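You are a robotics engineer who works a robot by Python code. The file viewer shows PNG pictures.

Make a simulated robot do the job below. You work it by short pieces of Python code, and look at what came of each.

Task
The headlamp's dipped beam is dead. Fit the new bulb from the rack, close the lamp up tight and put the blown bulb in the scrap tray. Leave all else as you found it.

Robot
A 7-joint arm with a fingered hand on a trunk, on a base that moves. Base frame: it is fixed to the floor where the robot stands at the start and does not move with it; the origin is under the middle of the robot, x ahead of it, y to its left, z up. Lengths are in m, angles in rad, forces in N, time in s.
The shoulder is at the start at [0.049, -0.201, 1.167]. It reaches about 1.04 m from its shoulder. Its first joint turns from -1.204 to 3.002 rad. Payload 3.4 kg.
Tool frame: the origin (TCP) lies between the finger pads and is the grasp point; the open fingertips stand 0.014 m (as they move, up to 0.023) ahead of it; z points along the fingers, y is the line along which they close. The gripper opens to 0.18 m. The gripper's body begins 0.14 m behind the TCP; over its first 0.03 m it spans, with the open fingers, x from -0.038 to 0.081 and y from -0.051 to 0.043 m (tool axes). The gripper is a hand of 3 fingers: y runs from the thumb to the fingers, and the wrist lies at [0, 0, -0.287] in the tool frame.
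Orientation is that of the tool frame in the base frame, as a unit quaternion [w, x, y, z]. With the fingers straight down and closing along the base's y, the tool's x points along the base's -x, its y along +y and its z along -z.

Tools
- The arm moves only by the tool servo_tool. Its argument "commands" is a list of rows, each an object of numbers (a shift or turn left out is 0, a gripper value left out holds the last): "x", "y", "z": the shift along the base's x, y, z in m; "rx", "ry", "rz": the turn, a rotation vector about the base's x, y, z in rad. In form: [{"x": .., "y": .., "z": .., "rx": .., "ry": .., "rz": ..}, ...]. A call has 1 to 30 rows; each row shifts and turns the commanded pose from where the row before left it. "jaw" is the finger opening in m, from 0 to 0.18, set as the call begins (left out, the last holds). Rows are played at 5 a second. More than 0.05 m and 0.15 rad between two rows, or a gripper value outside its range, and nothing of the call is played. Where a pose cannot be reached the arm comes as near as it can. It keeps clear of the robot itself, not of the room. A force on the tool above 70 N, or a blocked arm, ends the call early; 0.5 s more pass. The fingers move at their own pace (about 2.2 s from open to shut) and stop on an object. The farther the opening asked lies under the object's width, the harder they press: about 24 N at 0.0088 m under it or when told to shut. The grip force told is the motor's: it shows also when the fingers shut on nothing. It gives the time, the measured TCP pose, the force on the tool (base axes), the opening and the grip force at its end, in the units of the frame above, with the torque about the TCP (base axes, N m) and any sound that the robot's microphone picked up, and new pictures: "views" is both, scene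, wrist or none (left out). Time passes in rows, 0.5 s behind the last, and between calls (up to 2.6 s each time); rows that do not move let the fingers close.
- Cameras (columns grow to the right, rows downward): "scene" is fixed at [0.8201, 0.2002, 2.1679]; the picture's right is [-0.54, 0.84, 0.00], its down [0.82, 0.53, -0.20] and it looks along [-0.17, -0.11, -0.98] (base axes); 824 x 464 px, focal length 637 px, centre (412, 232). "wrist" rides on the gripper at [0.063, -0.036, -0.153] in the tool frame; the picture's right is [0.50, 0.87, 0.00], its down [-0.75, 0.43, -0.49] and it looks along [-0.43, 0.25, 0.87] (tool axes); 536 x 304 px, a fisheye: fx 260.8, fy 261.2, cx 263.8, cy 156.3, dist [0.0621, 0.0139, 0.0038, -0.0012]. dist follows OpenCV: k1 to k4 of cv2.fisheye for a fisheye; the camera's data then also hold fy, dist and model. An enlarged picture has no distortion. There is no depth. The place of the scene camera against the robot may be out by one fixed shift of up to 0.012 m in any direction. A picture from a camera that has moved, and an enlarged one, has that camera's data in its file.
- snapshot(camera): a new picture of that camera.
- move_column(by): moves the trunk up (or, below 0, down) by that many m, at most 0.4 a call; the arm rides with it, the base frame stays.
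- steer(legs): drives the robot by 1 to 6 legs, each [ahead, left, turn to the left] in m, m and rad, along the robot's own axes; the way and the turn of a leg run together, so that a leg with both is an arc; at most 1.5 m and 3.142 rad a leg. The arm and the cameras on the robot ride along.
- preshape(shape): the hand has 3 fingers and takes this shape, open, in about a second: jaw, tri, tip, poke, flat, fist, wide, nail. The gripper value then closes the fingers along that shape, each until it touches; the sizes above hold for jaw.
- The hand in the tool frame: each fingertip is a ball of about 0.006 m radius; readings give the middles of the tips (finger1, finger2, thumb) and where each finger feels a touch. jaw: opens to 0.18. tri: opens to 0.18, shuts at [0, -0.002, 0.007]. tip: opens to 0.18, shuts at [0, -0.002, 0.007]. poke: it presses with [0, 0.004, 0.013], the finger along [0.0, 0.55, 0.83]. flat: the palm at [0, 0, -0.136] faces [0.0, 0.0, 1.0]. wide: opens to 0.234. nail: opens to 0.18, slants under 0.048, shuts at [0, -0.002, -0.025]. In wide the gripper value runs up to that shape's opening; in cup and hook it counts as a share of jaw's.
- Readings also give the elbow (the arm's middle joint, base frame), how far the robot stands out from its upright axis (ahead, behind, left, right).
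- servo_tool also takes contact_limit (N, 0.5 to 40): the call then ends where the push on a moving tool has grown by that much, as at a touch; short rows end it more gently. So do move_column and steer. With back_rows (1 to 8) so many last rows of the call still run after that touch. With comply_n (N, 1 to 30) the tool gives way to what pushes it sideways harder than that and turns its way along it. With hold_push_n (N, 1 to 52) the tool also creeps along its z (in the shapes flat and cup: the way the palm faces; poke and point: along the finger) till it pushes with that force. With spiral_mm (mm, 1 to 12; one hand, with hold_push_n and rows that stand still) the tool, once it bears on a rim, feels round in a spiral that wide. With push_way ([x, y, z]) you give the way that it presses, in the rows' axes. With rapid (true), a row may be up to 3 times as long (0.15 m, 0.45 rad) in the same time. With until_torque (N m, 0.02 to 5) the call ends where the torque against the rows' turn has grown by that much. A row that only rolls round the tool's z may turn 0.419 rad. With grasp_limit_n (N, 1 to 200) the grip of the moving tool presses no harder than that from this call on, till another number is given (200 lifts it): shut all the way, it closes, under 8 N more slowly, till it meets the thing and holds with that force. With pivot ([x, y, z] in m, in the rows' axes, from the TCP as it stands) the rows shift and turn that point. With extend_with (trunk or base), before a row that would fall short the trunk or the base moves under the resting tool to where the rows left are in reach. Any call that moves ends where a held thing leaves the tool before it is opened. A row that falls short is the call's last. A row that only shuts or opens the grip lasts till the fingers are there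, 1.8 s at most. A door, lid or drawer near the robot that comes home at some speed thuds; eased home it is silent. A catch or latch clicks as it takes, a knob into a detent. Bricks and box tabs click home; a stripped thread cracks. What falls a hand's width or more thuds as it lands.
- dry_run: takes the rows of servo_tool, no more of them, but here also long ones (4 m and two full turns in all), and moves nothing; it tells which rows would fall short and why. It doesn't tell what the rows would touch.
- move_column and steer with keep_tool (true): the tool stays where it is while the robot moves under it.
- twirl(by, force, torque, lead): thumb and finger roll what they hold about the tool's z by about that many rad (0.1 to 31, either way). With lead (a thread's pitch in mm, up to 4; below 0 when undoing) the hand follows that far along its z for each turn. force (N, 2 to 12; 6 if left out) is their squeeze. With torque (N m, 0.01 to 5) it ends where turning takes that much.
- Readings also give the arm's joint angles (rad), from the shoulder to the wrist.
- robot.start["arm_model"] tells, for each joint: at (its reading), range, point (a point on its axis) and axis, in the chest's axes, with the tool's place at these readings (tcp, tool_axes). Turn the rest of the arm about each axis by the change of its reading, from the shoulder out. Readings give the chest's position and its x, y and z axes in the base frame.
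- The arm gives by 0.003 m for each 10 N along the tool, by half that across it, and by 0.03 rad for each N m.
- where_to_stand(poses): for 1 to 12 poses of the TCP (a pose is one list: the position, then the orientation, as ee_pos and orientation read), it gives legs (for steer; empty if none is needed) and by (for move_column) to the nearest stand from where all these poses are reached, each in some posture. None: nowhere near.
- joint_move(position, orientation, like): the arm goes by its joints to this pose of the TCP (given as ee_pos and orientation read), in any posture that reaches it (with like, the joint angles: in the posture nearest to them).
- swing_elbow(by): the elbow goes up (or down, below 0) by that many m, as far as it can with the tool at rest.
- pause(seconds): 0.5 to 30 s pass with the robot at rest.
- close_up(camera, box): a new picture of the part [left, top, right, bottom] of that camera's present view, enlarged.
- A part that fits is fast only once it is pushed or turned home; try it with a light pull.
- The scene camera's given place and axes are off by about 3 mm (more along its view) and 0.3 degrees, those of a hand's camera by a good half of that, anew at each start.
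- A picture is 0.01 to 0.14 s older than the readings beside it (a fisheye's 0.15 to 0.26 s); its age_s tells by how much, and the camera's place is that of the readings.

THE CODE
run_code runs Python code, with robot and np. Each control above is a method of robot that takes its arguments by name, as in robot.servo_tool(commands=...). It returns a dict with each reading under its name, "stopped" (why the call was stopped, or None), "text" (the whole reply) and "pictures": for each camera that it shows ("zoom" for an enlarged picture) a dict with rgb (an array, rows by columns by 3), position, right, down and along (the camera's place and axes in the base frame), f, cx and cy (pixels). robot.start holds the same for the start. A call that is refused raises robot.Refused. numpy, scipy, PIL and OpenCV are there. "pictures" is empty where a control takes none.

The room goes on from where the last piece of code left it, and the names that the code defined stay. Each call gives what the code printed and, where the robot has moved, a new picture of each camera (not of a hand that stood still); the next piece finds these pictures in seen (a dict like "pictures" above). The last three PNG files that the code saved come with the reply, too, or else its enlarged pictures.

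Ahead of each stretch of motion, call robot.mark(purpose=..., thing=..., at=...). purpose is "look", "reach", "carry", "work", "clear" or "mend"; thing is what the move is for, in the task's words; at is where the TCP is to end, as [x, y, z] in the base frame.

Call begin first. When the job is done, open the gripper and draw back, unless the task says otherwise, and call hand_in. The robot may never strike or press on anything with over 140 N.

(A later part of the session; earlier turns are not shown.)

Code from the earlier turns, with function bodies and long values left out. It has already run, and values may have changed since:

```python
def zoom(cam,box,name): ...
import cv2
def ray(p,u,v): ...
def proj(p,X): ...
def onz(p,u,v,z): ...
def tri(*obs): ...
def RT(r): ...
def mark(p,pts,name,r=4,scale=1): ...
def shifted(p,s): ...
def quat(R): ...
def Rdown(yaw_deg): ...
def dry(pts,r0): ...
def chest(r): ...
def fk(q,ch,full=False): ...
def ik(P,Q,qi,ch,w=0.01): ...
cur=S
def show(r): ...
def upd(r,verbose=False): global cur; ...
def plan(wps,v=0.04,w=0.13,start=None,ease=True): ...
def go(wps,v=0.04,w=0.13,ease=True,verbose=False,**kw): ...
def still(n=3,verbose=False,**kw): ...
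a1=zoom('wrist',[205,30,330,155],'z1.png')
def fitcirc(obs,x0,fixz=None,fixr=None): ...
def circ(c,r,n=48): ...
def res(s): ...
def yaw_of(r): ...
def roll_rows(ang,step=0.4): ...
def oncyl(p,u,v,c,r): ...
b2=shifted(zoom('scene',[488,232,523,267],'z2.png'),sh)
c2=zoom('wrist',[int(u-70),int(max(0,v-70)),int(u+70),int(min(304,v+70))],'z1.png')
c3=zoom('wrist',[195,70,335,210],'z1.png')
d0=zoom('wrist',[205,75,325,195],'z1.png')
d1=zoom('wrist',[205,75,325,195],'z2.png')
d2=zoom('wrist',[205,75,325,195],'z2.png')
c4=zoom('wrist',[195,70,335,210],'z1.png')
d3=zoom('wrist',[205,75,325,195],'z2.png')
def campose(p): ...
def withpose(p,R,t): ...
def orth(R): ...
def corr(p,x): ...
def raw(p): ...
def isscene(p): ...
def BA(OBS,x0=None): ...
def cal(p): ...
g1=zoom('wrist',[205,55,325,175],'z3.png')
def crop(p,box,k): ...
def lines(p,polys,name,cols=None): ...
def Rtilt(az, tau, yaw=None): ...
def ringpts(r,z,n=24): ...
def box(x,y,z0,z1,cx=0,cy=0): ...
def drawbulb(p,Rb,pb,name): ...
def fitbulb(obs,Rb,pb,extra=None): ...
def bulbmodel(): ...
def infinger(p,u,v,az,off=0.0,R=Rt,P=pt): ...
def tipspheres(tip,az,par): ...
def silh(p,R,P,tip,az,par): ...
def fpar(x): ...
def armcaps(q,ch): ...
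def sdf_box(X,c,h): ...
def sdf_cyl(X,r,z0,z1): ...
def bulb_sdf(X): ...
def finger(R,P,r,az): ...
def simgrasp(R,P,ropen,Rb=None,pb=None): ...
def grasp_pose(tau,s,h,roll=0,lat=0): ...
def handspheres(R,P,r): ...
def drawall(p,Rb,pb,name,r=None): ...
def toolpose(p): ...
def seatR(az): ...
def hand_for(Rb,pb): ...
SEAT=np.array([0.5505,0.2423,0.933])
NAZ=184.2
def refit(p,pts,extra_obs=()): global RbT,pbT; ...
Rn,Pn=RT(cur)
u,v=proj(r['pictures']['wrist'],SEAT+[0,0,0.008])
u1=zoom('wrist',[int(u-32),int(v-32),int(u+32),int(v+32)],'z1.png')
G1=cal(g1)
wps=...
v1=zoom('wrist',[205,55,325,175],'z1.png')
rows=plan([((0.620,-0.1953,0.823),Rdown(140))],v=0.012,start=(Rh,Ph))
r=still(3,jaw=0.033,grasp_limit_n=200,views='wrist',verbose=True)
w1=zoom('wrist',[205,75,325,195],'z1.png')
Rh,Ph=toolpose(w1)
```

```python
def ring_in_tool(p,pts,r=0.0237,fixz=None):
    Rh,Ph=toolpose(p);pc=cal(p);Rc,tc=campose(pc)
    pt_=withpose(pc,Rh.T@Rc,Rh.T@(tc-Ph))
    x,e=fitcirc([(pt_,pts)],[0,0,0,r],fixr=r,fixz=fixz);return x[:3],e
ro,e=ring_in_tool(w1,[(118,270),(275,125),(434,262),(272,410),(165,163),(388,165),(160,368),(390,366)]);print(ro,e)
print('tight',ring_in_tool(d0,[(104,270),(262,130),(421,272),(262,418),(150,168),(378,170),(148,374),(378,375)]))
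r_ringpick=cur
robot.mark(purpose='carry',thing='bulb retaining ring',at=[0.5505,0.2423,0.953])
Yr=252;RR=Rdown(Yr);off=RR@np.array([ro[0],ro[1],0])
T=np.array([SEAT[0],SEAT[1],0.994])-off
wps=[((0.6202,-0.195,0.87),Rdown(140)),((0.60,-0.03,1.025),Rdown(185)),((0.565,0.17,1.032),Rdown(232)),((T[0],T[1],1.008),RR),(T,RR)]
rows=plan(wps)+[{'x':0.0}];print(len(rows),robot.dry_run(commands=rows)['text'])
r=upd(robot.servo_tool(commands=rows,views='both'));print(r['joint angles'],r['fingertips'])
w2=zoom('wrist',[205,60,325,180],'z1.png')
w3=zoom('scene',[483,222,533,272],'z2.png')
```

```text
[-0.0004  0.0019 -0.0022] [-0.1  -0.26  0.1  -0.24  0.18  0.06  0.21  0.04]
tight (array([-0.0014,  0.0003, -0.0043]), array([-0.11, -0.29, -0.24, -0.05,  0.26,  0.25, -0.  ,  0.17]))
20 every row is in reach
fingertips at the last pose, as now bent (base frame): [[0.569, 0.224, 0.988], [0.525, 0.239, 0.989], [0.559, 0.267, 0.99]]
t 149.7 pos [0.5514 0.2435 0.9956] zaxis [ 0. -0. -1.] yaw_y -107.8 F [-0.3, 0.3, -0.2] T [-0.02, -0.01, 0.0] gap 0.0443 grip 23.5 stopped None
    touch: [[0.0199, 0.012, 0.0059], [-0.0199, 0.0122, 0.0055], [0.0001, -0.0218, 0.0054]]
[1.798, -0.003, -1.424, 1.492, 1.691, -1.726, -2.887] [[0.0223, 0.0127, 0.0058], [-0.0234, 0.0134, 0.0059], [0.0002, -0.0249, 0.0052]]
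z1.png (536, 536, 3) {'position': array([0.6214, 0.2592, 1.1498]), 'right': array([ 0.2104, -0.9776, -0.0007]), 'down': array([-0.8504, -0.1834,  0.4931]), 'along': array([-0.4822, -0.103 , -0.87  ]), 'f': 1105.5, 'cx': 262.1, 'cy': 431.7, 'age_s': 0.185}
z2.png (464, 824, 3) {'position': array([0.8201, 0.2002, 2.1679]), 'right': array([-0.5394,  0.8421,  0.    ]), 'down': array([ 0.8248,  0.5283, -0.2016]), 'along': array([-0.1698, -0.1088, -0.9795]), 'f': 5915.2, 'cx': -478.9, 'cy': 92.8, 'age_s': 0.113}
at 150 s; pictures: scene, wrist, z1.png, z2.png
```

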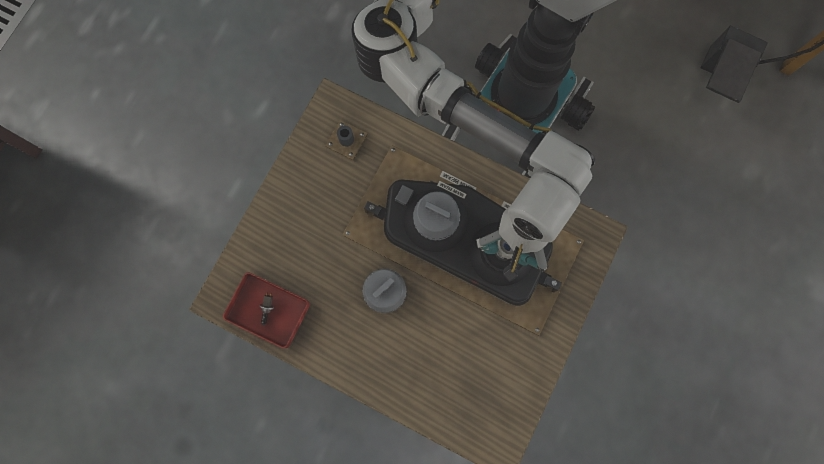

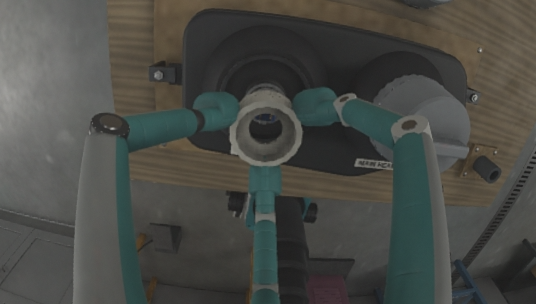

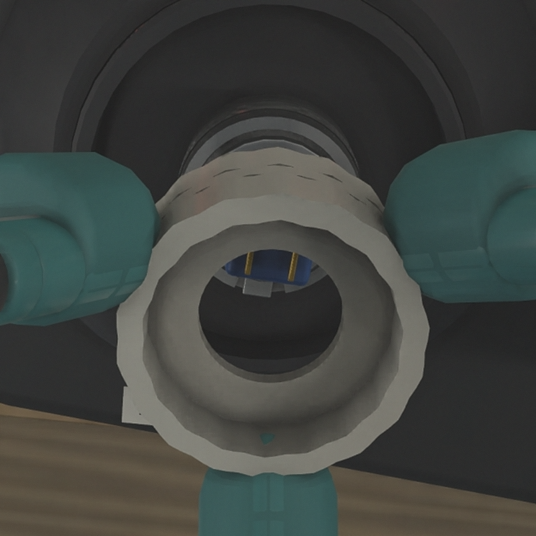

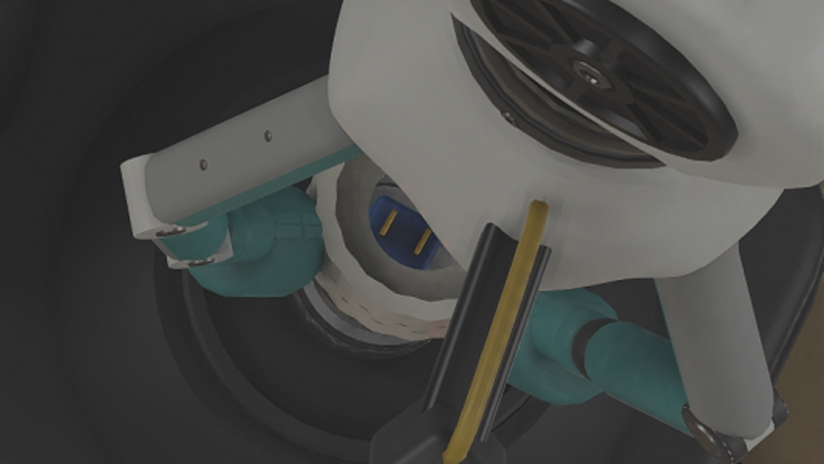

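```python
ro,e=ring_in_tool(w2,[(117,340),(272,194),(430,332),(270,477),(163,232),(383,234),(158,435),(386,434)]);print(ro,e)
Rh,Ph=toolpose(w2);rc=Ph+Rh@ro;print('ring centre',rc,Rh[:,2])
Wc=cal(w2)
print('neck',fitcirc([(Wc,[(88,165),(105,108),(268,3),(430,110),(447,150),(160,45),(380,48)])],[0.55,0.24,0.926,0.038],fixz=0.926))
print('pins',onz(Wc,247,277,0.961),onz(Wc,292,281,0.961))
print('scene ring',fitcirc([(cal(w3),[(335,185),(345,238),(385,285),(440,300)])],[0.55,0.24,0.997,0.02],fixz=rc[2],fixr=0.0195))
d=SEAT[:2]-rc[:2];print(d)
rows=[{'x':float(d[0]/2),'y':float(d[1]/2),'z':-0.004}]*2+[{'z':-0.005}]*5+[{'z':-0.003}]*2+[{'z':-0.002}]*7
r=upd(robot.servo_tool(commands=rows,contact_limit=3,views='both'),True)
w4=zoom('wrist',[205,75,325,195],'z1.png');print(toolpose(w4)[1],toolpose(d3)[1])
```

```text
[-0.0005  0.0015 -0.0025] [-0.15 -0.19  0.12 -0.24  0.21 -0.04  0.21  0.07]
ring centre [0.5498 0.243  0.998 ] [-0.001   0.0007 -1.    ]
neck (array([0.5499, 0.2434, 0.9281, 0.0375]), array([ 0.07, -0.02,  0.74, -0.35,  0.39, -0.41, -0.42]))
pins [0.5454 0.2465 0.961 ] [0.5463 0.2383 0.961 ]
scene ring (array([0.5506, 0.242 , 0.997 , 0.02  ]), array([ 0.34, -0.33, -0.03,  0.21]))
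[ 0.0007 -0.0007]
t: 153.3
ee_pos: [0.5506, 0.244, 0.9485]
orientation: [0.0, 0.988, -0.156, -0.001]
wrist_force: [-1.9, 1.0, -0.3]
ft_torque: [0.02, 0.06, -0.02]
finger_gap: 0.044
gripper_force: 24.0
shape: jaw
fingertips: [[0.022, 0.0142, 0.0061], [-0.0234, 0.0134, 0.0059], [-0.0004, -0.0249, 0.0063]]
touch: [[0.0187, 0.0122, 0.0059], [-0.0216, 0.0114, 0.0075], [-0.0002, -0.0228, 0.0058]]
joint angles: [1.745, 0.01, -1.484, 1.525, 1.646, -1.663, -2.878]
elbow: [0.4329, -0.1054, 1.2024]
joints allow a turn about the tool's z of: [5.934, 0.0]
trunk travel left (down, up): [-0.276, 0.266]
robot x, y, heading: [0.002, 0.0691, 0.001]
stands out: [0.648, 0.259, 0.25, 0.263]
chest position: [0.0331, 0.0676, 1.1699]
chest axes: [[0.9952, -0.0003, -0.0978], [0.0004, 1.0, 0.0013], [0.0978, -0.0014, 0.9952]]
stopped in row 15: the force on the tool changed by as much as was asked; the commanded pose now lies on the row's line, as far along as the tool got
z1.png (536, 536, 3) {'position': array([0.6225, 0.2574, 1.1018]), 'right': array([ 0.2089, -0.978 , -0.0028]), 'down': array([-0.8508, -0.1831,  0.4925]), 'along': array([-0.4822, -0.1004, -0.8703]), 'f': 1117.3, 'cx': 262.3, 'cy': 364.4, 'age_s': 0.173}
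[0.5518 0.2429 0.9475] [0.5509 0.2419 0.9515]
at 153 s; pictures: scene, wrist, z1.png
```

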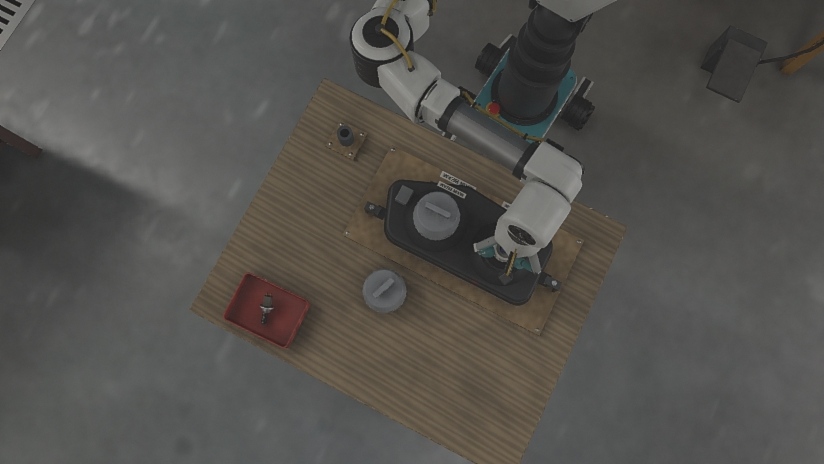

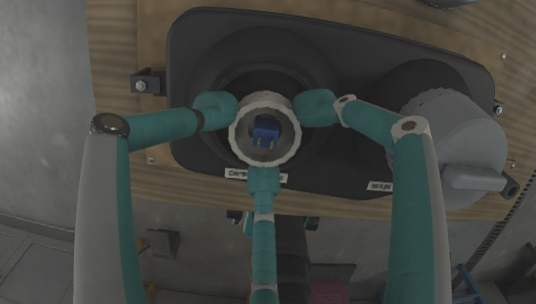

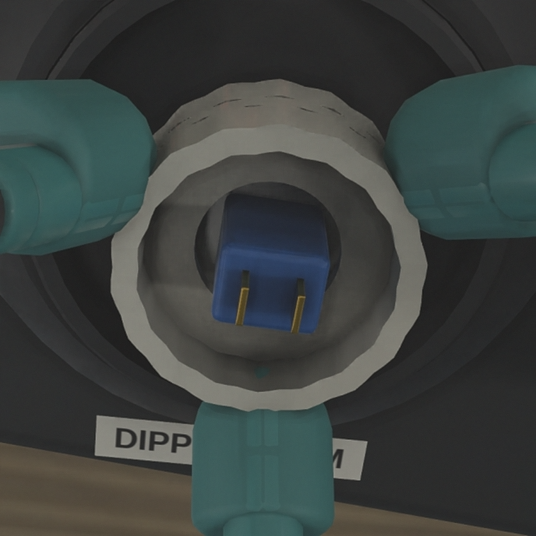

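```python
robot.mark(purpose='work',thing='bulb retaining ring',at=[0.5505,0.2423,0.944])
def screw(n,step,off_tool,push,tq,shift=(0,0),views='wrist'):
    R,P=RT(cur);pv=R@np.array([off_tool[0],off_tool[1],0])
    rows=[{'rz':-step} for k in range(n)]
    rows[0]['x']=float(shift[0]);rows[0]['y']=float(shift[1])
    r=upd(robot.servo_tool(commands=rows,hold_push_n=push,until_torque=tq,pivot=[float(x) for x in pv],views=views))
    print('   j7',r['joint angles'][6],'cam pose',toolpose(r['pictures']['wrist'])[1] if 'wrist' in r['pictures'] else '')
    return r
ro,e=ring_in_tool(w4,[(110,270),(268,128),(427,266),(265,412),(157,165),(381,167),(153,370),(383,369)]);print(ro)
r=screw(8,0.13,ro,3,0.25,shift=(-0.0003,0.0001))
w5=zoom('wrist',[205,75,325,195],'z1.png')
```

```text
[-0.0011  0.001  -0.0026]
t 155.5 pos [0.5505 0.2431 0.9473] zaxis [-0.0019  0.0041 -1.    ] yaw_y -167.3 F [-1.0, 2.6, 2.7] T [0.02, 0.04, 0.05] gap 0.0439 grip 24.0 stopped None
    touch: [[0.0195, 0.0112, 0.0054], [-0.0202, 0.0115, 0.0059], [-0.0007, -0.0221, 0.0059]]
   j7 -1.84 cam pose [0.5502 0.242  0.9473]
z1.png (536, 536, 3) {'position': array([0.599 , 0.1883, 1.1014]), 'right': array([-0.7342, -0.6789, -0.0031]), 'down': array([-0.5912,  0.6373,  0.4943]), 'along': array([-0.3335,  0.3647, -0.8693]), 'f': 1117.3, 'cx': 262.3, 'cy': 364.4, 'age_s': 0.167}
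at 156 s; pictures: scene, wrist, z1.png
```

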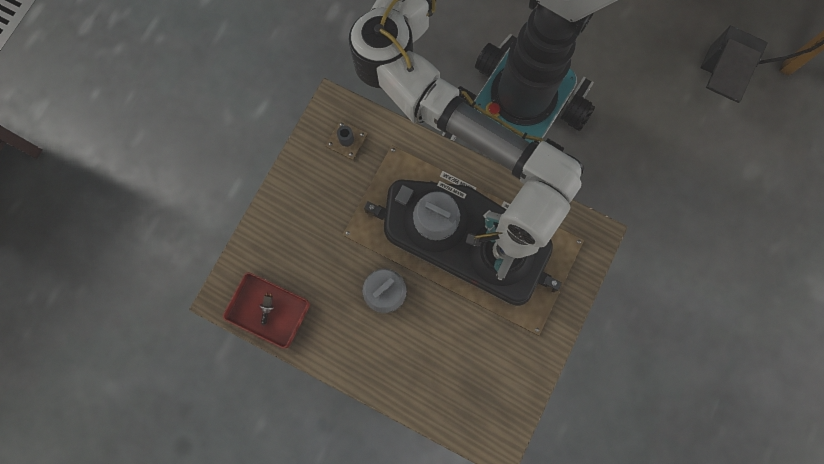

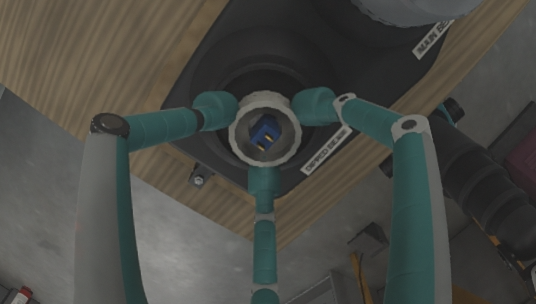

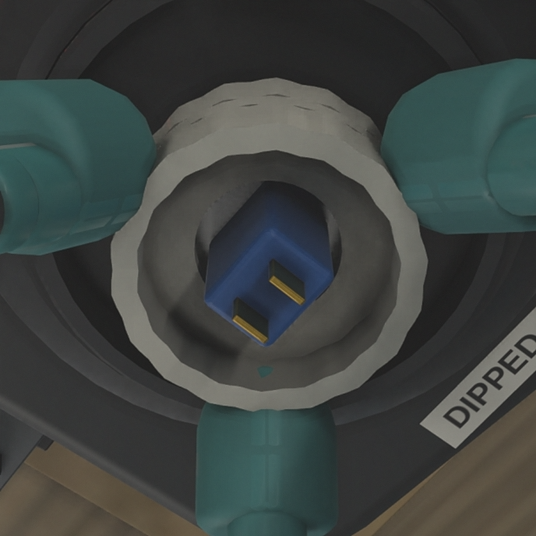

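```python
turn0=252.0
for i in range(2):
    F=np.array(cur['wrist_force'])
    r=screw(11,0.21,ro,3,0.25,shift=np.clip(F[:2]*0.0002,-0.001,0.001))
    if r['stopped']: print(r['text']);break
w6=zoom('wrist',[205,75,325,195],'z1.png')
```

```text
t 158.4 pos [0.5504 0.2418 0.9468] zaxis [ 0.003   0.0033 -1.    ] yaw_y 60.0 F [1.9, 0.6, 3.1] T [-0.01, -0.02, 0.03] gap 0.0439 grip 23.8 stopped None
    touch: [[0.0194, 0.0121, 0.0064], [-0.0198, 0.0101, 0.0054], [-0.0001, -0.0226, 0.006]]
   j7 0.483 cam pose [0.549  0.2415 0.9465]
t 161.3 pos [0.5495 0.243  0.9467] zaxis [-0.0017 -0.0023 -1.    ] yaw_y -72.4 F [-1.6, -3.3, 1.7] T [-0.02, 0.03, 0.04] gap 0.044 grip 23.7 stopped None
    touch: [[0.0203, 0.0118, 0.0065], [-0.0203, 0.011, 0.0062], [0.0013, -0.022, 0.0057]]
   j7 2.787 cam pose [0.5496 0.2429 0.9464]
z1.png (536, 536, 3) {'position': array([0.5987, 0.2963, 1.1005]), 'right': array([ 0.7387, -0.6741, -0.0012]), 'down': array([-0.5854, -0.6425,  0.4945]), 'along': array([-0.3341, -0.3645, -0.8692]), 'f': 1117.3, 'cx': 262.3, 'cy': 364.4, 'age_s': 0.163}
at 161 s; pictures: scene, wrist, z1.png
```

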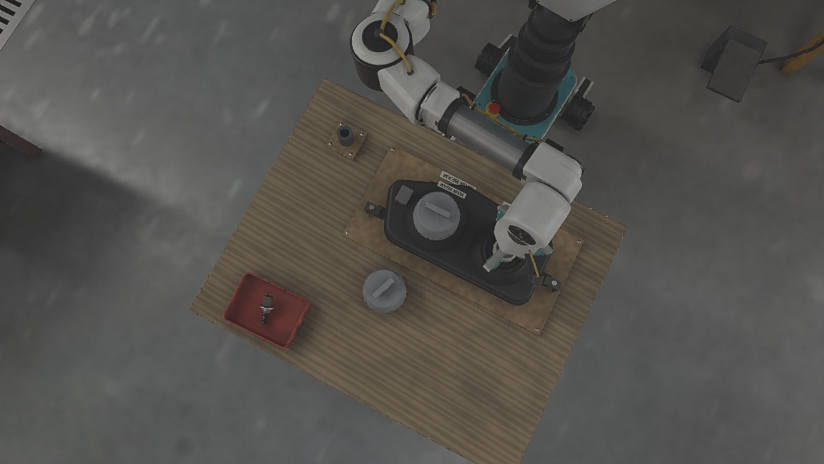

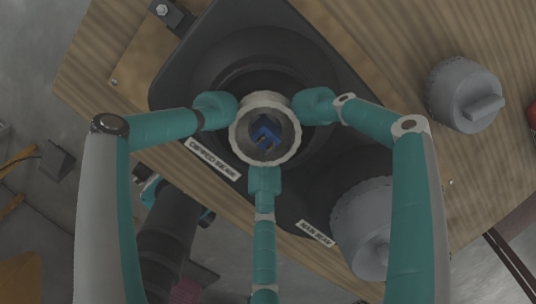

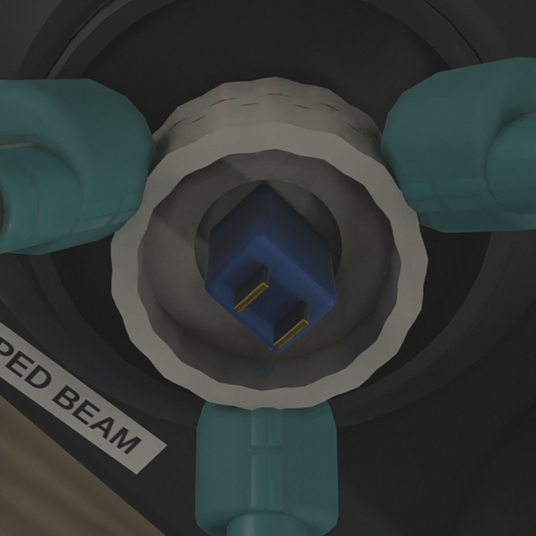

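```python
ring_on=252.0-yaw_of(cur);print(ring_on)
Rh,Ph=toolpose(w6)
rows=[{'x':0.0}]*2+roll_rows(np.radians(290))
d=np.array([0.5500,0.2425,0.9447])-Ph
for k in (3,4,5): rows[k].update(x=float(d[0]/3),y=float(d[1]/3),z=float(d[2]/3))
r=upd(robot.servo_tool(commands=rows,jaw=0.06,views='wrist'));print(r['joint angles'],toolpose(r['pictures']['wrist'])[1])
r=still(3,jaw=0.033,views='wrist');print(r['fingertips'])
yaw_r3=yaw_of(cur)%360
w7=zoom('wrist',[205,75,325,195],'z1.png')
r=screw(13,0.2,(0,0),3,0.2)
```

```text
324.3942818078269
t 166.0 pos [0.5517 0.2442 0.9432] zaxis [ 0.0018  0.0036 -1.    ] yaw_y -142.2 F [-0.3, 0.5, 0.1] T [0.01, 0.01, -0.01] gap 0.0589 grip 0.1 stopped None
[1.686, 0.005, -1.421, 1.531, 1.58, -1.719, -2.274] [0.5525 0.2424 0.9442]
t 167.8 pos [0.552  0.2447 0.9422] zaxis [-0.0027 -0.0009 -1.    ] yaw_y -142.3 F [2.4, -0.5, -0.8] T [-0.05, 0.07, 0.03] gap 0.0436 grip 24.2 stopped None
    touch: [[0.02, 0.012, 0.0069], [-0.0215, 0.0116, 0.0073], [0.0001, -0.0216, 0.0046]]
[[0.0227, 0.0134, 0.0068], [-0.0227, 0.0146, 0.0069], [0.0002, -0.0236, 0.0053]]
z1.png (536, 536, 3) {'position': array([0.6176, 0.2161, 1.0965]), 'right': array([-0.3779, -0.9259,  0.0022]), 'down': array([-0.8036,  0.3293,  0.4957]), 'along': array([-0.4596,  0.1857, -0.8685]), 'f': 1117.3, 'cx': 262.3, 'cy': 364.4, 'age_s': 0.162}
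t 171.1 pos [0.5493 0.2432 0.9406] zaxis [-0.0036  0.0027 -1.    ] yaw_y 68.8 F [-2.7, -5.4, 1.1] T [-0.06, -0.01, 0.06] gap 0.0453 grip 23.7 stopped None
    touch: [[0.0187, 0.0115, 0.0066], [-0.0216, 0.0096, 0.0054], [-0.0001, -0.0226, 0.0056]]
   j7 0.325 cam pose [0.5494 0.2417 0.9407]
at 171 s; pictures: scene, wrist, z1.png
```

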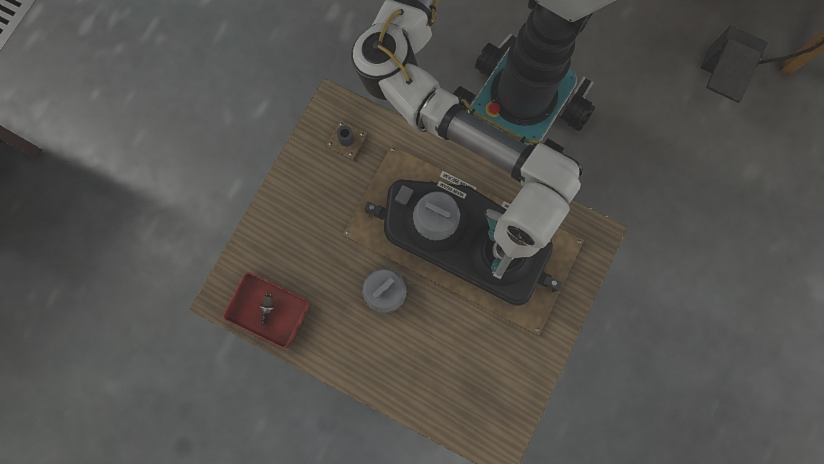

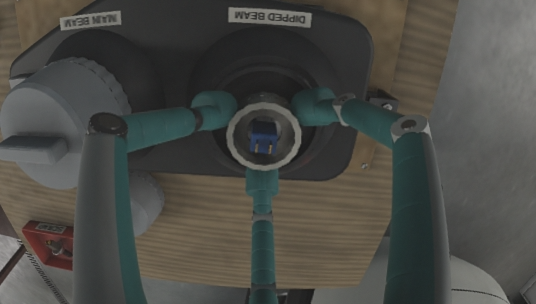

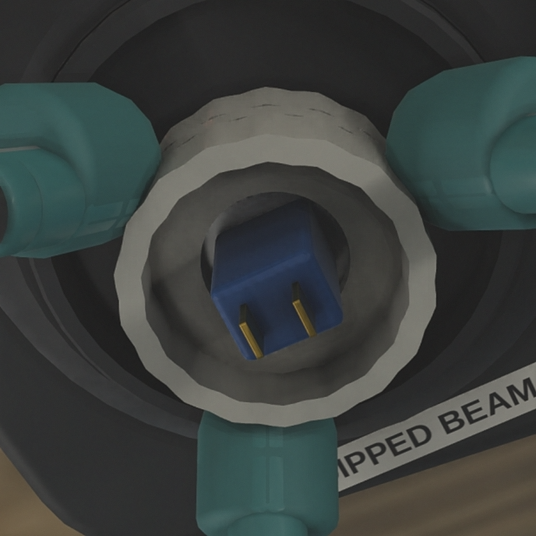

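```python
rows=[{'rz':-0.07} for k in range(28)]
rows[0].update(x=-0.0003,y=-0.0005,z=0.0002);rows[1].update(x=-0.0002,y=-0.0005)
r=upd(robot.servo_tool(commands=rows,until_torque=0.3,views='wrist'),True)
print('ring on',ring_on+yaw_r3-yaw_of(cur))
w8=zoom('wrist',[205,75,325,195],'z1.png');print(toolpose(w8)[1])
```

```text
t: 177.3
ee_pos: [0.5494, 0.2427, 0.9403]
orientation: [0.0, 0.876, 0.483, 0.0]
wrist_force: [0.2, -1.2, 0.2]
ft_torque: [-0.01, -0.01, 0.33]
finger_gap: 0.0446
gripper_force: 24.0
shape: jaw
fingertips: [[0.0236, 0.0107, 0.0058], [-0.023, 0.0129, 0.0062], [0.0004, -0.0258, 0.0062]]
touch: [[0.0206, 0.0099, 0.0067], [-0.0201, 0.011, 0.0062], [0.0015, -0.0224, 0.0053]]
joint angles: [1.665, 0.003, -1.412, 1.534, 1.562, -1.731, 2.093]
elbow: [0.4348, -0.1009, 1.1737]
joints allow a turn about the tool's z of: [0.873, -5.061]
trunk travel left (down, up): [-0.277, 0.266]
robot x, y, heading: [0.002, 0.0691, 0.001]
stands out: [0.619, 0.259, 0.273, 0.264]
chest position: [0.0325, 0.0685, 1.1713]
chest axes: [[0.9952, -0.0002, -0.0979], [0.0004, 1.0, 0.0017], [0.0979, -0.0018, 0.9952]]
stopped in row 27: the torque grew by the amount asked; the commanded pose is now the measured one
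ring on 574.3418084992816
z1.png (536, 536, 3) {'position': array([0.5539, 0.3145, 1.0945]), 'right': array([ 0.9993, -0.0372,  0.    ]), 'down': array([-0.0324, -0.8701,  0.4917]), 'along': array([-0.0183, -0.4913, -0.8708]), 'f': 1117.3, 'cx': 262.3, 'cy': 364.4, 'age_s': 0.159}
[0.5511 0.2425 0.9401]
at 177 s; pictures: scene, wrist, z1.png
```

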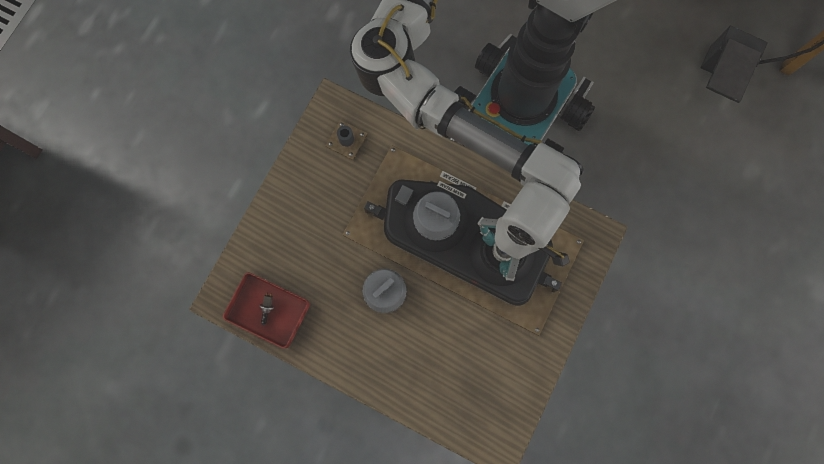

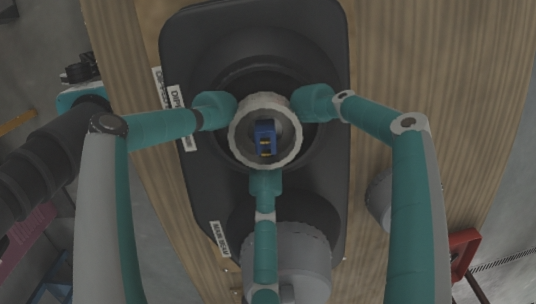

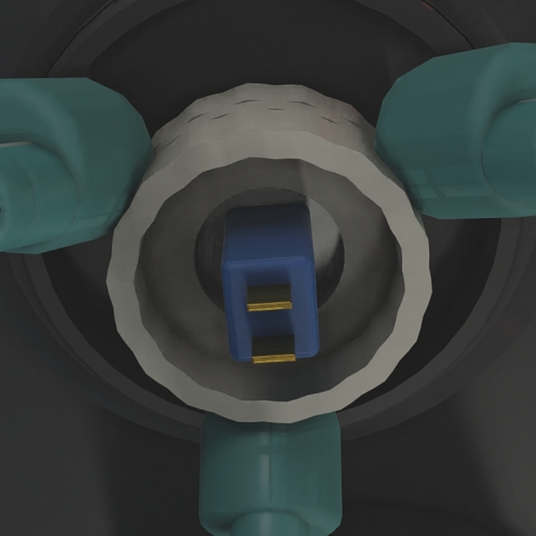

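```python
def knurl_phase(p,zc,cxy,r0=0.0225,r1=0.0255,N=18,show=None):
    pc=cal(p);g=cv2.GaussianBlur(p['rgb'].astype(np.float32).mean(2),(0,0),0.8)
    ang=np.radians(np.arange(0,360,1.0));rs=np.linspace(r0,r1,61)
    Rc,tc=campose(pc)
    X=np.stack([cxy[0]+rs[None]*np.cos(ang)[:,None],cxy[1]+rs[None]*np.sin(ang)[:,None],np.full((360,61),zc)],-1)
    c=(X-tc)@Rc;u=pc['cx']+pc['f']*c[...,0]/c[...,2];v=pc['cy']+pc['f']*c[...,1]/c[...,2]
    im=cv2.remap(g,u.astype(np.float32),v.astype(np.float32),cv2.INTER_LINEAR)
    e=rs[np.abs(np.gradient(im,axis=1)).argmax(1)]
    from scipy.ndimage import uniform_filter1d
    e=np.clip(e-uniform_filter1d(e,20,mode='wrap'),-0.0005,0.0005)
    z=(e*np.exp(1j*N*ang)).mean();return round(np.degrees(np.angle(z))/N%(360/N),1),round(abs(z)*1e3,3)
for N in (16,18,20):
    print(N,[knurl_phase(p,0.947,SEAT[:2],0.017,0.022,N) for p in (b2,c2,c3,d0,w8)])
y0=yaw_of(cur)
r=upd(robot.servo_tool(commands=[{'rz':-0.02}]*6,until_torque=0.2,views='wrist'),True)
w9=zoom('wrist',[205,75,325,195],'z1.png');print(y0-yaw_of(cur),[knurl_phase(w9,0.947,SEAT[:2],0.017,0.022,N) for N in (16,18,20)])
```

```text
16 [(np.float64(20.6), np.float64(0.003)), (np.float64(15.3), np.float64(0.001)), (np.float64(22.4), np.float64(0.019)), (np.float64(0.5), np.float64(0.022)), (np.float64(19.7), np.float64(0.009))]
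18 [(np.float64(5.4), np.float64(0.09)), (np.float64(5.4), np.float64(0.092)), (np.float64(5.5), np.float64(0.054)), (np.float64(4.9), np.float64(0.04)), (np.float64(15.7), np.float64(0.073))]
20 [(np.float64(5.5), np.float64(0.002)), (np.float64(14.0), np.float64(0.006)), (np.float64(9.9), np.float64(0.019)), (np.float64(8.4), np.float64(0.026)), (np.float64(11.8), np.float64(0.013))]
t: 180.0
ee_pos: [0.5484, 0.2457, 0.9421]
orientation: [0.001, 0.902, 0.431, 0.0]
wrist_force: [-2.9, 2.5, -0.6]
ft_torque: [0.01, 0.0, 0.27]
finger_gap: 0.0439
gripper_force: 23.8
shape: jaw
fingertips: [[0.024, 0.0119, 0.0056], [-0.0248, 0.0111, 0.0061], [0.0004, -0.024, 0.0051]]
touch: [[0.0208, 0.0109, 0.0059], [-0.0216, 0.0114, 0.0059], [-0.0005, -0.0213, 0.0054]]
joint angles: [1.663, 0.005, -1.41, 1.541, 1.559, -1.733, 2.213]
elbow: [0.4339, -0.098, 1.1749]
joints allow a turn about the tool's z of: [0.698, -5.061]
trunk travel left (down, up): [-0.277, 0.266]
robot x, y, heading: [0.002, 0.0691, 0.001]
stands out: [0.62, 0.259, 0.274, 0.263]
chest position: [0.0325, 0.0693, 1.1696]
chest axes: [[0.9952, -0.0003, -0.0976], [0.0004, 1.0, 0.0006], [0.0976, -0.0006, 0.9952]]
z1.png (536, 536, 3) {'position': array([0.5601, 0.3144, 1.0951]), 'right': array([ 0.9878, -0.156 ,  0.0025]), 'down': array([-0.1369, -0.8597,  0.4922]), 'along': array([-0.0746, -0.4864, -0.8705]), 'f': 1117.3, 'cx': 262.3, 'cy': 364.4, 'age_s': 0.172}
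6.662525560037324 [(np.float64(22.4), np.float64(0.007)), (np.float64(12.0), np.float64(0.075)), (np.float64(4.4), np.float64(0.012))]
at 180 s; pictures: scene, wrist, z1.png
```

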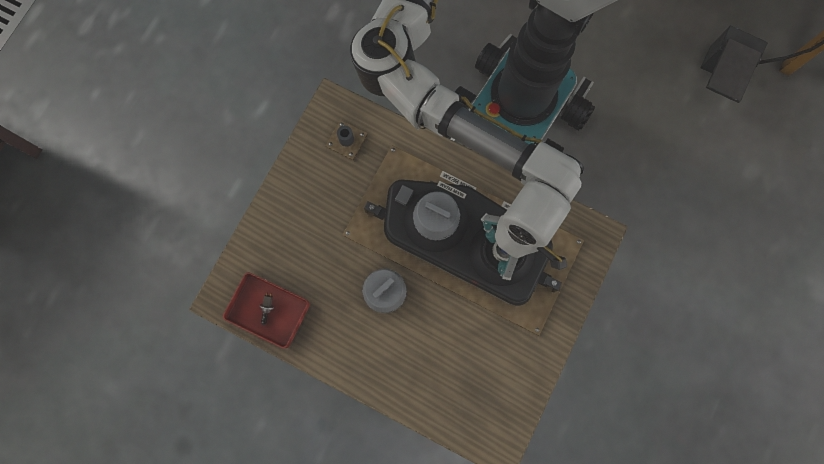

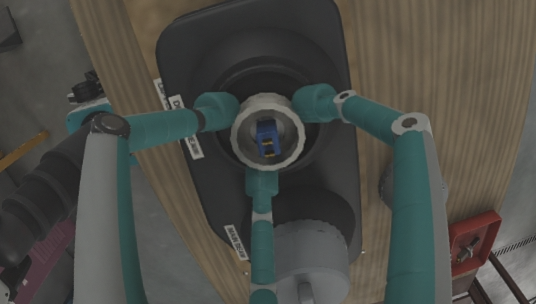

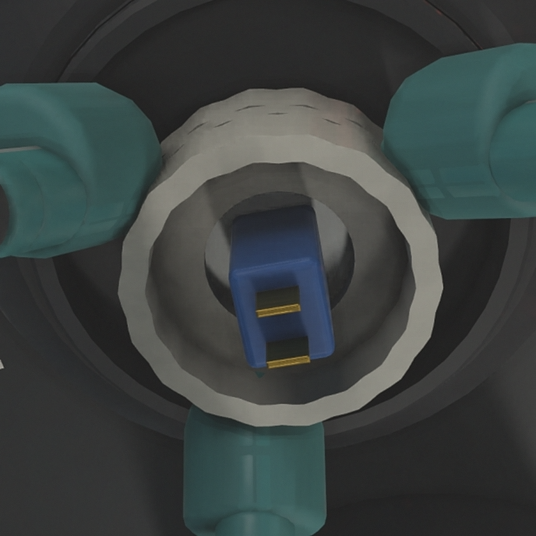

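```python
def yawcam(p):
    R,P=toolpose(p);return np.degrees(np.arctan2(R[1,1],R[0,1]))
def ringphase(p,z0,c0):
    # fit the top's circle first by edge search, then read the knurl's phase
    best=None
    for dz in np.arange(-0.003,0.0031,0.001):
        ph,a=knurl_phase(p,z0+dz,c0,0.017,0.022,18)
        if best is None or a>best[1]: best=(float(ph),float(a),round(z0+dz,4))
    return best
seq=[('d0',d0,0.947,None),('d1',d1,0.947,None),('d2',d2,0.949,None),('c4',c4,0.949,None),('d3',d3,0.954,None),('g1',g1,0.826,(0.620,-0.1953)),('v1',v1,0.826,(0.620,-0.1953)),('w1',w1,0.826,(0.620,-0.1953)),('w2',w2,0.998,(0.5498,0.243)),('w4',w4,0.950,None),('w5',w5,0.950,None),('w6',w6,0.9485,None),('w7',w7,0.9485,None),('w8',w8,0.947,None),('w9',w9,0.947,None)]
for n,p,z,c0 in seq:
    b=ringphase(p,z,SEAT[:2] if c0 is None else np.array(c0));y=yawcam(p);print(n,'hand %.1f'%y,b,'ring-hand %.1f'%((b[0]-y)%20))
```

```text
d0 hand -44.8 (15.0, 0.058, np.float64(0.944)) ring-hand 19.8
d1 hand -17.0 (11.6, 0.085, np.float64(0.95)) ring-hand 8.6
d2 hand -111.6 (17.1, 0.093, np.float64(0.949)) ring-hand 8.7
c4 hand -21.4 (16.9, 0.085, np.float64(0.952)) ring-hand 18.3
d3 hand -106.5 (12.1, 0.084, np.float64(0.955)) ring-hand 18.6
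g1 hand 139.7 (17.5, 0.093, np.float64(0.823)) ring-hand 17.8
v1 hand 140.1 (17.6, 0.091, np.float64(0.824)) ring-hand 17.5
w1 hand 140.1 (6.2, 0.081, np.float64(0.824)) ring-hand 6.1
w2 hand -107.9 (8.8, 0.092, np.float64(0.997)) ring-hand 16.7
w4 hand -107.9 (7.4, 0.095, np.float64(0.95)) ring-hand 15.3
w5 hand -167.2 (9.6, 0.085, np.float64(0.952)) ring-hand 16.8
w6 hand -72.4 (4.4, 0.077, np.float64(0.9515)) ring-hand 16.8
w7 hand -142.2 (12.7, 0.07, np.float64(0.9475)) ring-hand 14.9
w8 hand -32.1 (15.7, 0.075, np.float64(0.948)) ring-hand 7.8
w9 hand -39.0 (12.0, 0.09, np.float64(0.949)) ring-hand 11.0
at 180 s; pictures: none, as the robot has not moved
```

```python
rows=[{'rz':-0.03} for k in range(12)]
rows[0].update(x=-0.0005,y=0.0004)
r=upd(robot.servo_tool(commands=rows,until_torque=0.25,views='wrist'),True)
w10=zoom('wrist',[205,75,325,195],'z1.png');b=ringphase(w10,0.947,SEAT[:2]);print(yawcam(w10),b,(b[0]-yawcam(w10))%20)
```

```text
t: 182.5
ee_pos: [0.5487, 0.2452, 0.9407]
orientation: [0.0, 0.938, 0.346, 0.0]
wrist_force: [0.1, 2.2, 0.3]
ft_torque: [0.01, -0.02, 0.54]
finger_gap: 0.0436
gripper_force: 24.5
shape: jaw
fingertips: [[0.0247, 0.011, 0.0061], [-0.0232, 0.0144, 0.0059], [0.0003, -0.0227, 0.0049]]
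touch: [[0.0222, 0.0111, 0.0055], [-0.0191, 0.013, 0.0063], [-0.0004, -0.0203, 0.0048]]
joint angles: [1.658, 0.002, -1.403, 1.539, 1.555, -1.738, 2.395]
elbow: [0.4344, -0.1007, 1.1727]
joints allow a turn about the tool's z of: [0.524, -5.411]
trunk travel left (down, up): [-0.277, 0.266]
robot x, y, heading: [0.002, 0.0691, 0.001]
stands out: [0.623, 0.259, 0.271, 0.262]
chest position: [0.0329, 0.0694, 1.1696]
chest axes: [[0.9952, -0.0004, -0.098], [0.0005, 1.0, 0.0005], [0.098, -0.0005, 0.9952]]
stopped in row 8: the torque grew by the amount asked; the commanded pose is now the measured one
z1.png (536, 536, 3) {'position': array([0.572 , 0.3123, 1.0955]), 'right': array([ 0.9439, -0.33  , -0.0006]), 'down': array([-0.287 , -0.8217,  0.4923]), 'along': array([-0.163 , -0.4646, -0.8704]), 'f': 1117.3, 'cx': 262.3, 'cy': 364.4, 'age_s': 0.171}
-49.267812763714666 (10.0, 0.088, np.float64(0.95)) 19.267812763714666
at 182 s; pictures: scene, wrist, z1.png
```

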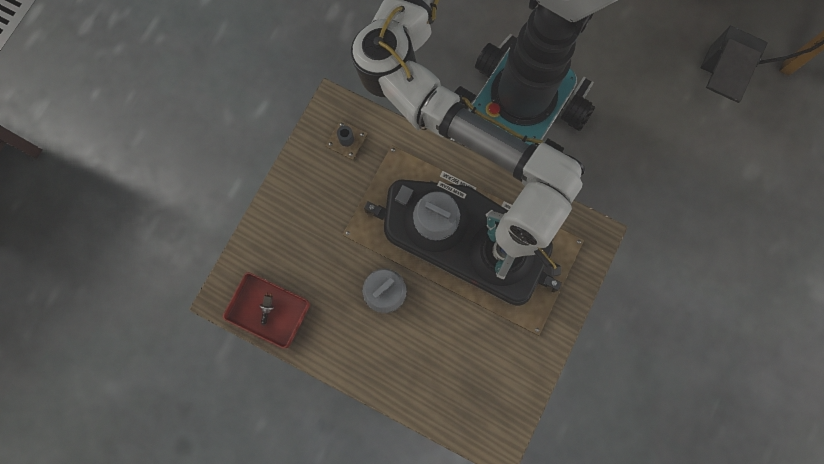

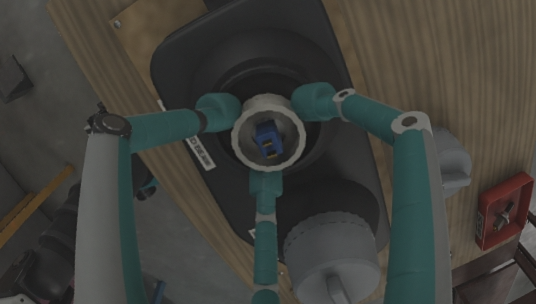

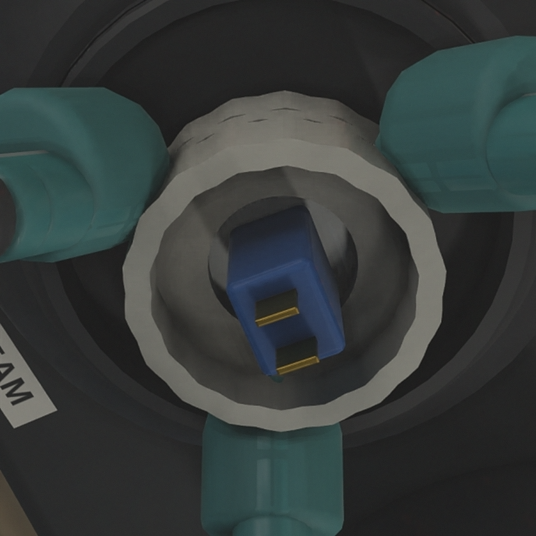

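```python
Rh,Ph=toolpose(w10)
robot.mark(purpose='clear',thing='bulb retaining ring',at=[0.55,0.2425,0.99])
rows=[{'x':0.0}]*2+plan([((0.550,0.2425,0.99),Rdown(-48))],v=0.02,start=(Rh,Ph))
r=upd(robot.servo_tool(commands=rows,jaw=0.062,views='wrist'))
x1=zoom('wrist',[205,50,325,170],'z1.png')
robot.mark(purpose='reach',thing='dipped beam cap',at=[0.737,0.077,0.834])
wps=[((0.66,0.19,1.01),Rdown(10)),((0.737,0.077,0.95),Rdown(70)),((0.737,0.077,0.905),Rdown(80))]
print(robot.dry_run(commands=plan(wps,w=0.145))['text'])
r=upd(robot.servo_tool(commands=plan(wps,w=0.145),jaw=0.10,views='both'));print(r['joint angles'])
x2=zoom('wrist',[190,30,340,180],'z2.png')
x3=zoom('scene',[488,232,523,267],'z3.png')
```

```text
t 185.9 pos [0.5519 0.2422 0.9876] zaxis [-0.0026  0.0012 -1.    ] yaw_y -49.0 F [0.1, -0.4, 0.3] T [0.02, 0.05, -0.02] gap 0.0625 grip 0.0 stopped None
z1.png (536, 536, 3) {'position': array([0.5755, 0.3088, 1.1424]), 'right': array([ 0.9452, -0.3262, -0.0051]), 'down': array([-0.2818, -0.8241,  0.4913]), 'along': array([-0.1645, -0.463 , -0.8709]), 'f': 1096.0, 'cx': 262.4, 'cy': 475.7, 'age_s': 0.188}
every row is in reach
fingertips at the last pose, as now bent (base frame): [[0.708, 0.101, 0.899], [0.772, 0.091, 0.899], [0.73, 0.041, 0.898]]
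t 190.1 pos [0.7361 0.0776 0.9066] zaxis [-0.0015  0.0062 -1.    ] yaw_y 80.0 F [-0.1, -0.6, 0.0] T [0.0, 0.0, 0.01] gap 0.101 grip 0.1 stopped None
[1.646, 0.099, -1.45, 1.004, 1.492, -1.656, -0.499]
z2.png (536, 536, 3) {'position': array([0.6665, 0.0504, 1.0608]), 'right': array([-0.3437,  0.939 ,  0.0056]), 'down': array([0.818 , 0.2964, 0.4928]), 'along': array([ 0.4612,  0.174 , -0.8701]), 'f': 852.3, 'cx': 263.2, 'cy': 453.5, 'age_s': 0.169}
z3.png (464, 824, 3) {'position': array([0.8201, 0.2002, 2.1679]), 'right': array([-0.5394,  0.8421,  0.    ]), 'down': array([ 0.8248,  0.5283, -0.2016]), 'along': array([-0.1698, -0.1088, -0.9795]), 'f': 8450.3, 'cx': -827.5, 'cy': -0.0, 'age_s': 0.13}
at 190 s; pictures: scene, wrist, z1.png, z2.png, z3.png
```

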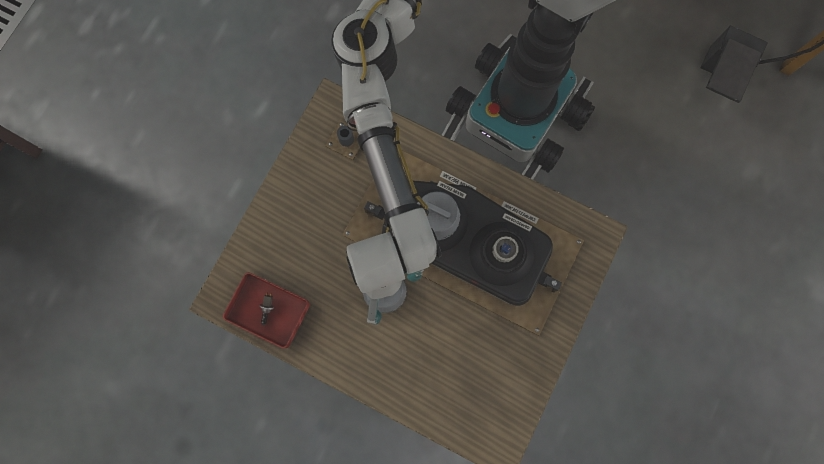

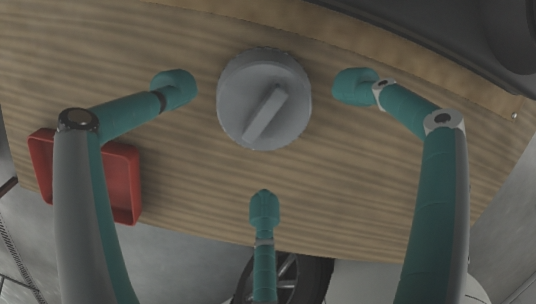

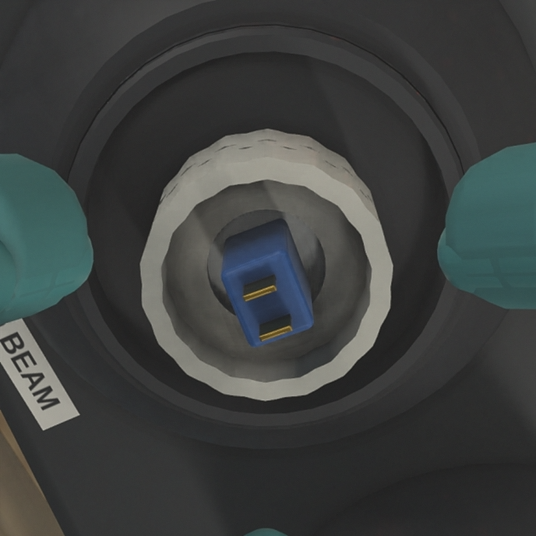

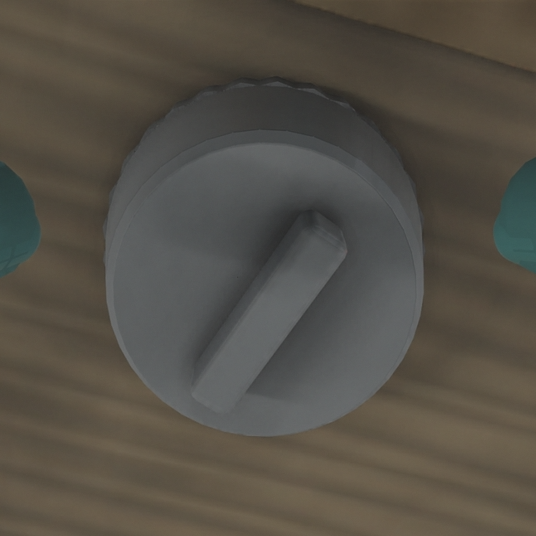

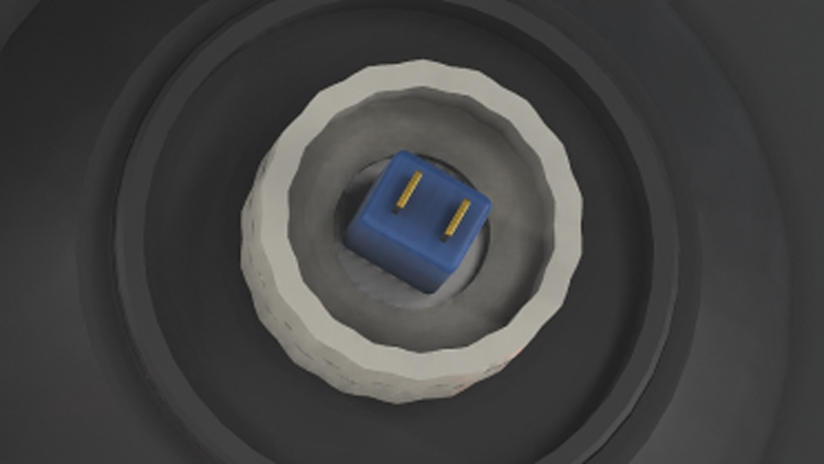

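```python
cc,e=fitcirc([(cal(x2),[(113,285),(265,143),(416,285),(265,435),(158,185),(372,185),(155,390),(375,390)])],[0.737,0.077,0.855,0.038],fixr=0.0378);print(cc,e)
print('check on a1',fitcirc([(cal(a1),[(97,310),(265,146),(432,300),(262,476),(147,200),(378,190)])],[0.55,0.24,0.96,0.038],fixr=0.0378))
Rh,Ph=toolpose(x2);print(Ph)
tgt=np.array([0.5*(cc[0]+0.7373),0.5*(cc[1]+0.0767),0.8345]);print(tgt)
rows=plan([(tgt,Rdown(80))],v=0.02,start=(Rh,Ph))
r=upd(robot.servo_tool(commands=rows,views='wrist'));print(toolpose(r['pictures']['wrist'])[1])
r=still(3,jaw=0.068,views='wrist',verbose=True)
y1=zoom('wrist',[180,40,350,210],'z1.png')
```

```text
[0.7357 0.0767 0.8574 0.038 ] [-0.01 -0.02 -0.15 -0.03  0.07  0.03 -0.06  0.16]
check on a1 (array([0.5508, 0.2428, 0.969 , 0.038 ]), array([ 0.19,  0.4 , -0.13,  0.03, -0.49, -0.01]))
[0.7341 0.0759 0.9065]
[0.7365 0.0767 0.8345]
t 191.7 pos [0.7402 0.0793 0.8347] zaxis [-0.0002 -0.002  -1.    ] yaw_y 80.1 F [0.4, -0.7, 0.3] T [0.0, 0.01, 0.0] gap 0.101 grip 0.1 stopped None
[0.7385 0.0776 0.8331]
t: 193.1
ee_pos: [0.7402, 0.0792, 0.8348]
orientation: [0.0, 0.086, 0.996, 0.0]
wrist_force: [0.0, 0.0, -0.3]
mean force: [-0.09, -0.11, 0.15]
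ft_torque: [0.04, 0.01, 0.02]
finger_gap: 0.0797
gripper_force: 24.0
shape: jaw
fingertips: [[0.0407, 0.025, 0.0064], [-0.0404, 0.0225, 0.0074], [0.0001, -0.0454, 0.0071]]
touch: [[0.0383, 0.0241, 0.008], [-0.0369, 0.0219, 0.0075], [-0.0007, -0.0427, 0.0071]]
joint angles: [1.56, 0.079, -1.504, 0.962, 1.449, -1.559, -0.518]
elbow: [0.4304, -0.1308, 1.1337]
joints allow a turn about the tool's z of: [3.491, -2.443]
trunk travel left (down, up): [-0.277, 0.266]
robot x, y, heading: [0.002, 0.0691, 0.001]
stands out: [0.819, 0.258, 0.246, 0.277]
chest position: [0.0335, 0.0664, 1.1699]
chest axes: [[0.9952, -0.0002, -0.0976], [0.0004, 1.0, 0.002], [0.0976, -0.0021, 0.9952]]
z1.png (536, 536, 3) {'position': array([0.6704, 0.0526, 0.9874]), 'right': array([-0.3441,  0.939 ,  0.0005]), 'down': array([0.8162, 0.2989, 0.4943]), 'along': array([ 0.464 ,  0.1706, -0.8693]), 'f': 754.9, 'cx': 263.8, 'cy': 370.0, 'age_s': 0.167}
at 193 s; pictures: scene, wrist, z1.png
```

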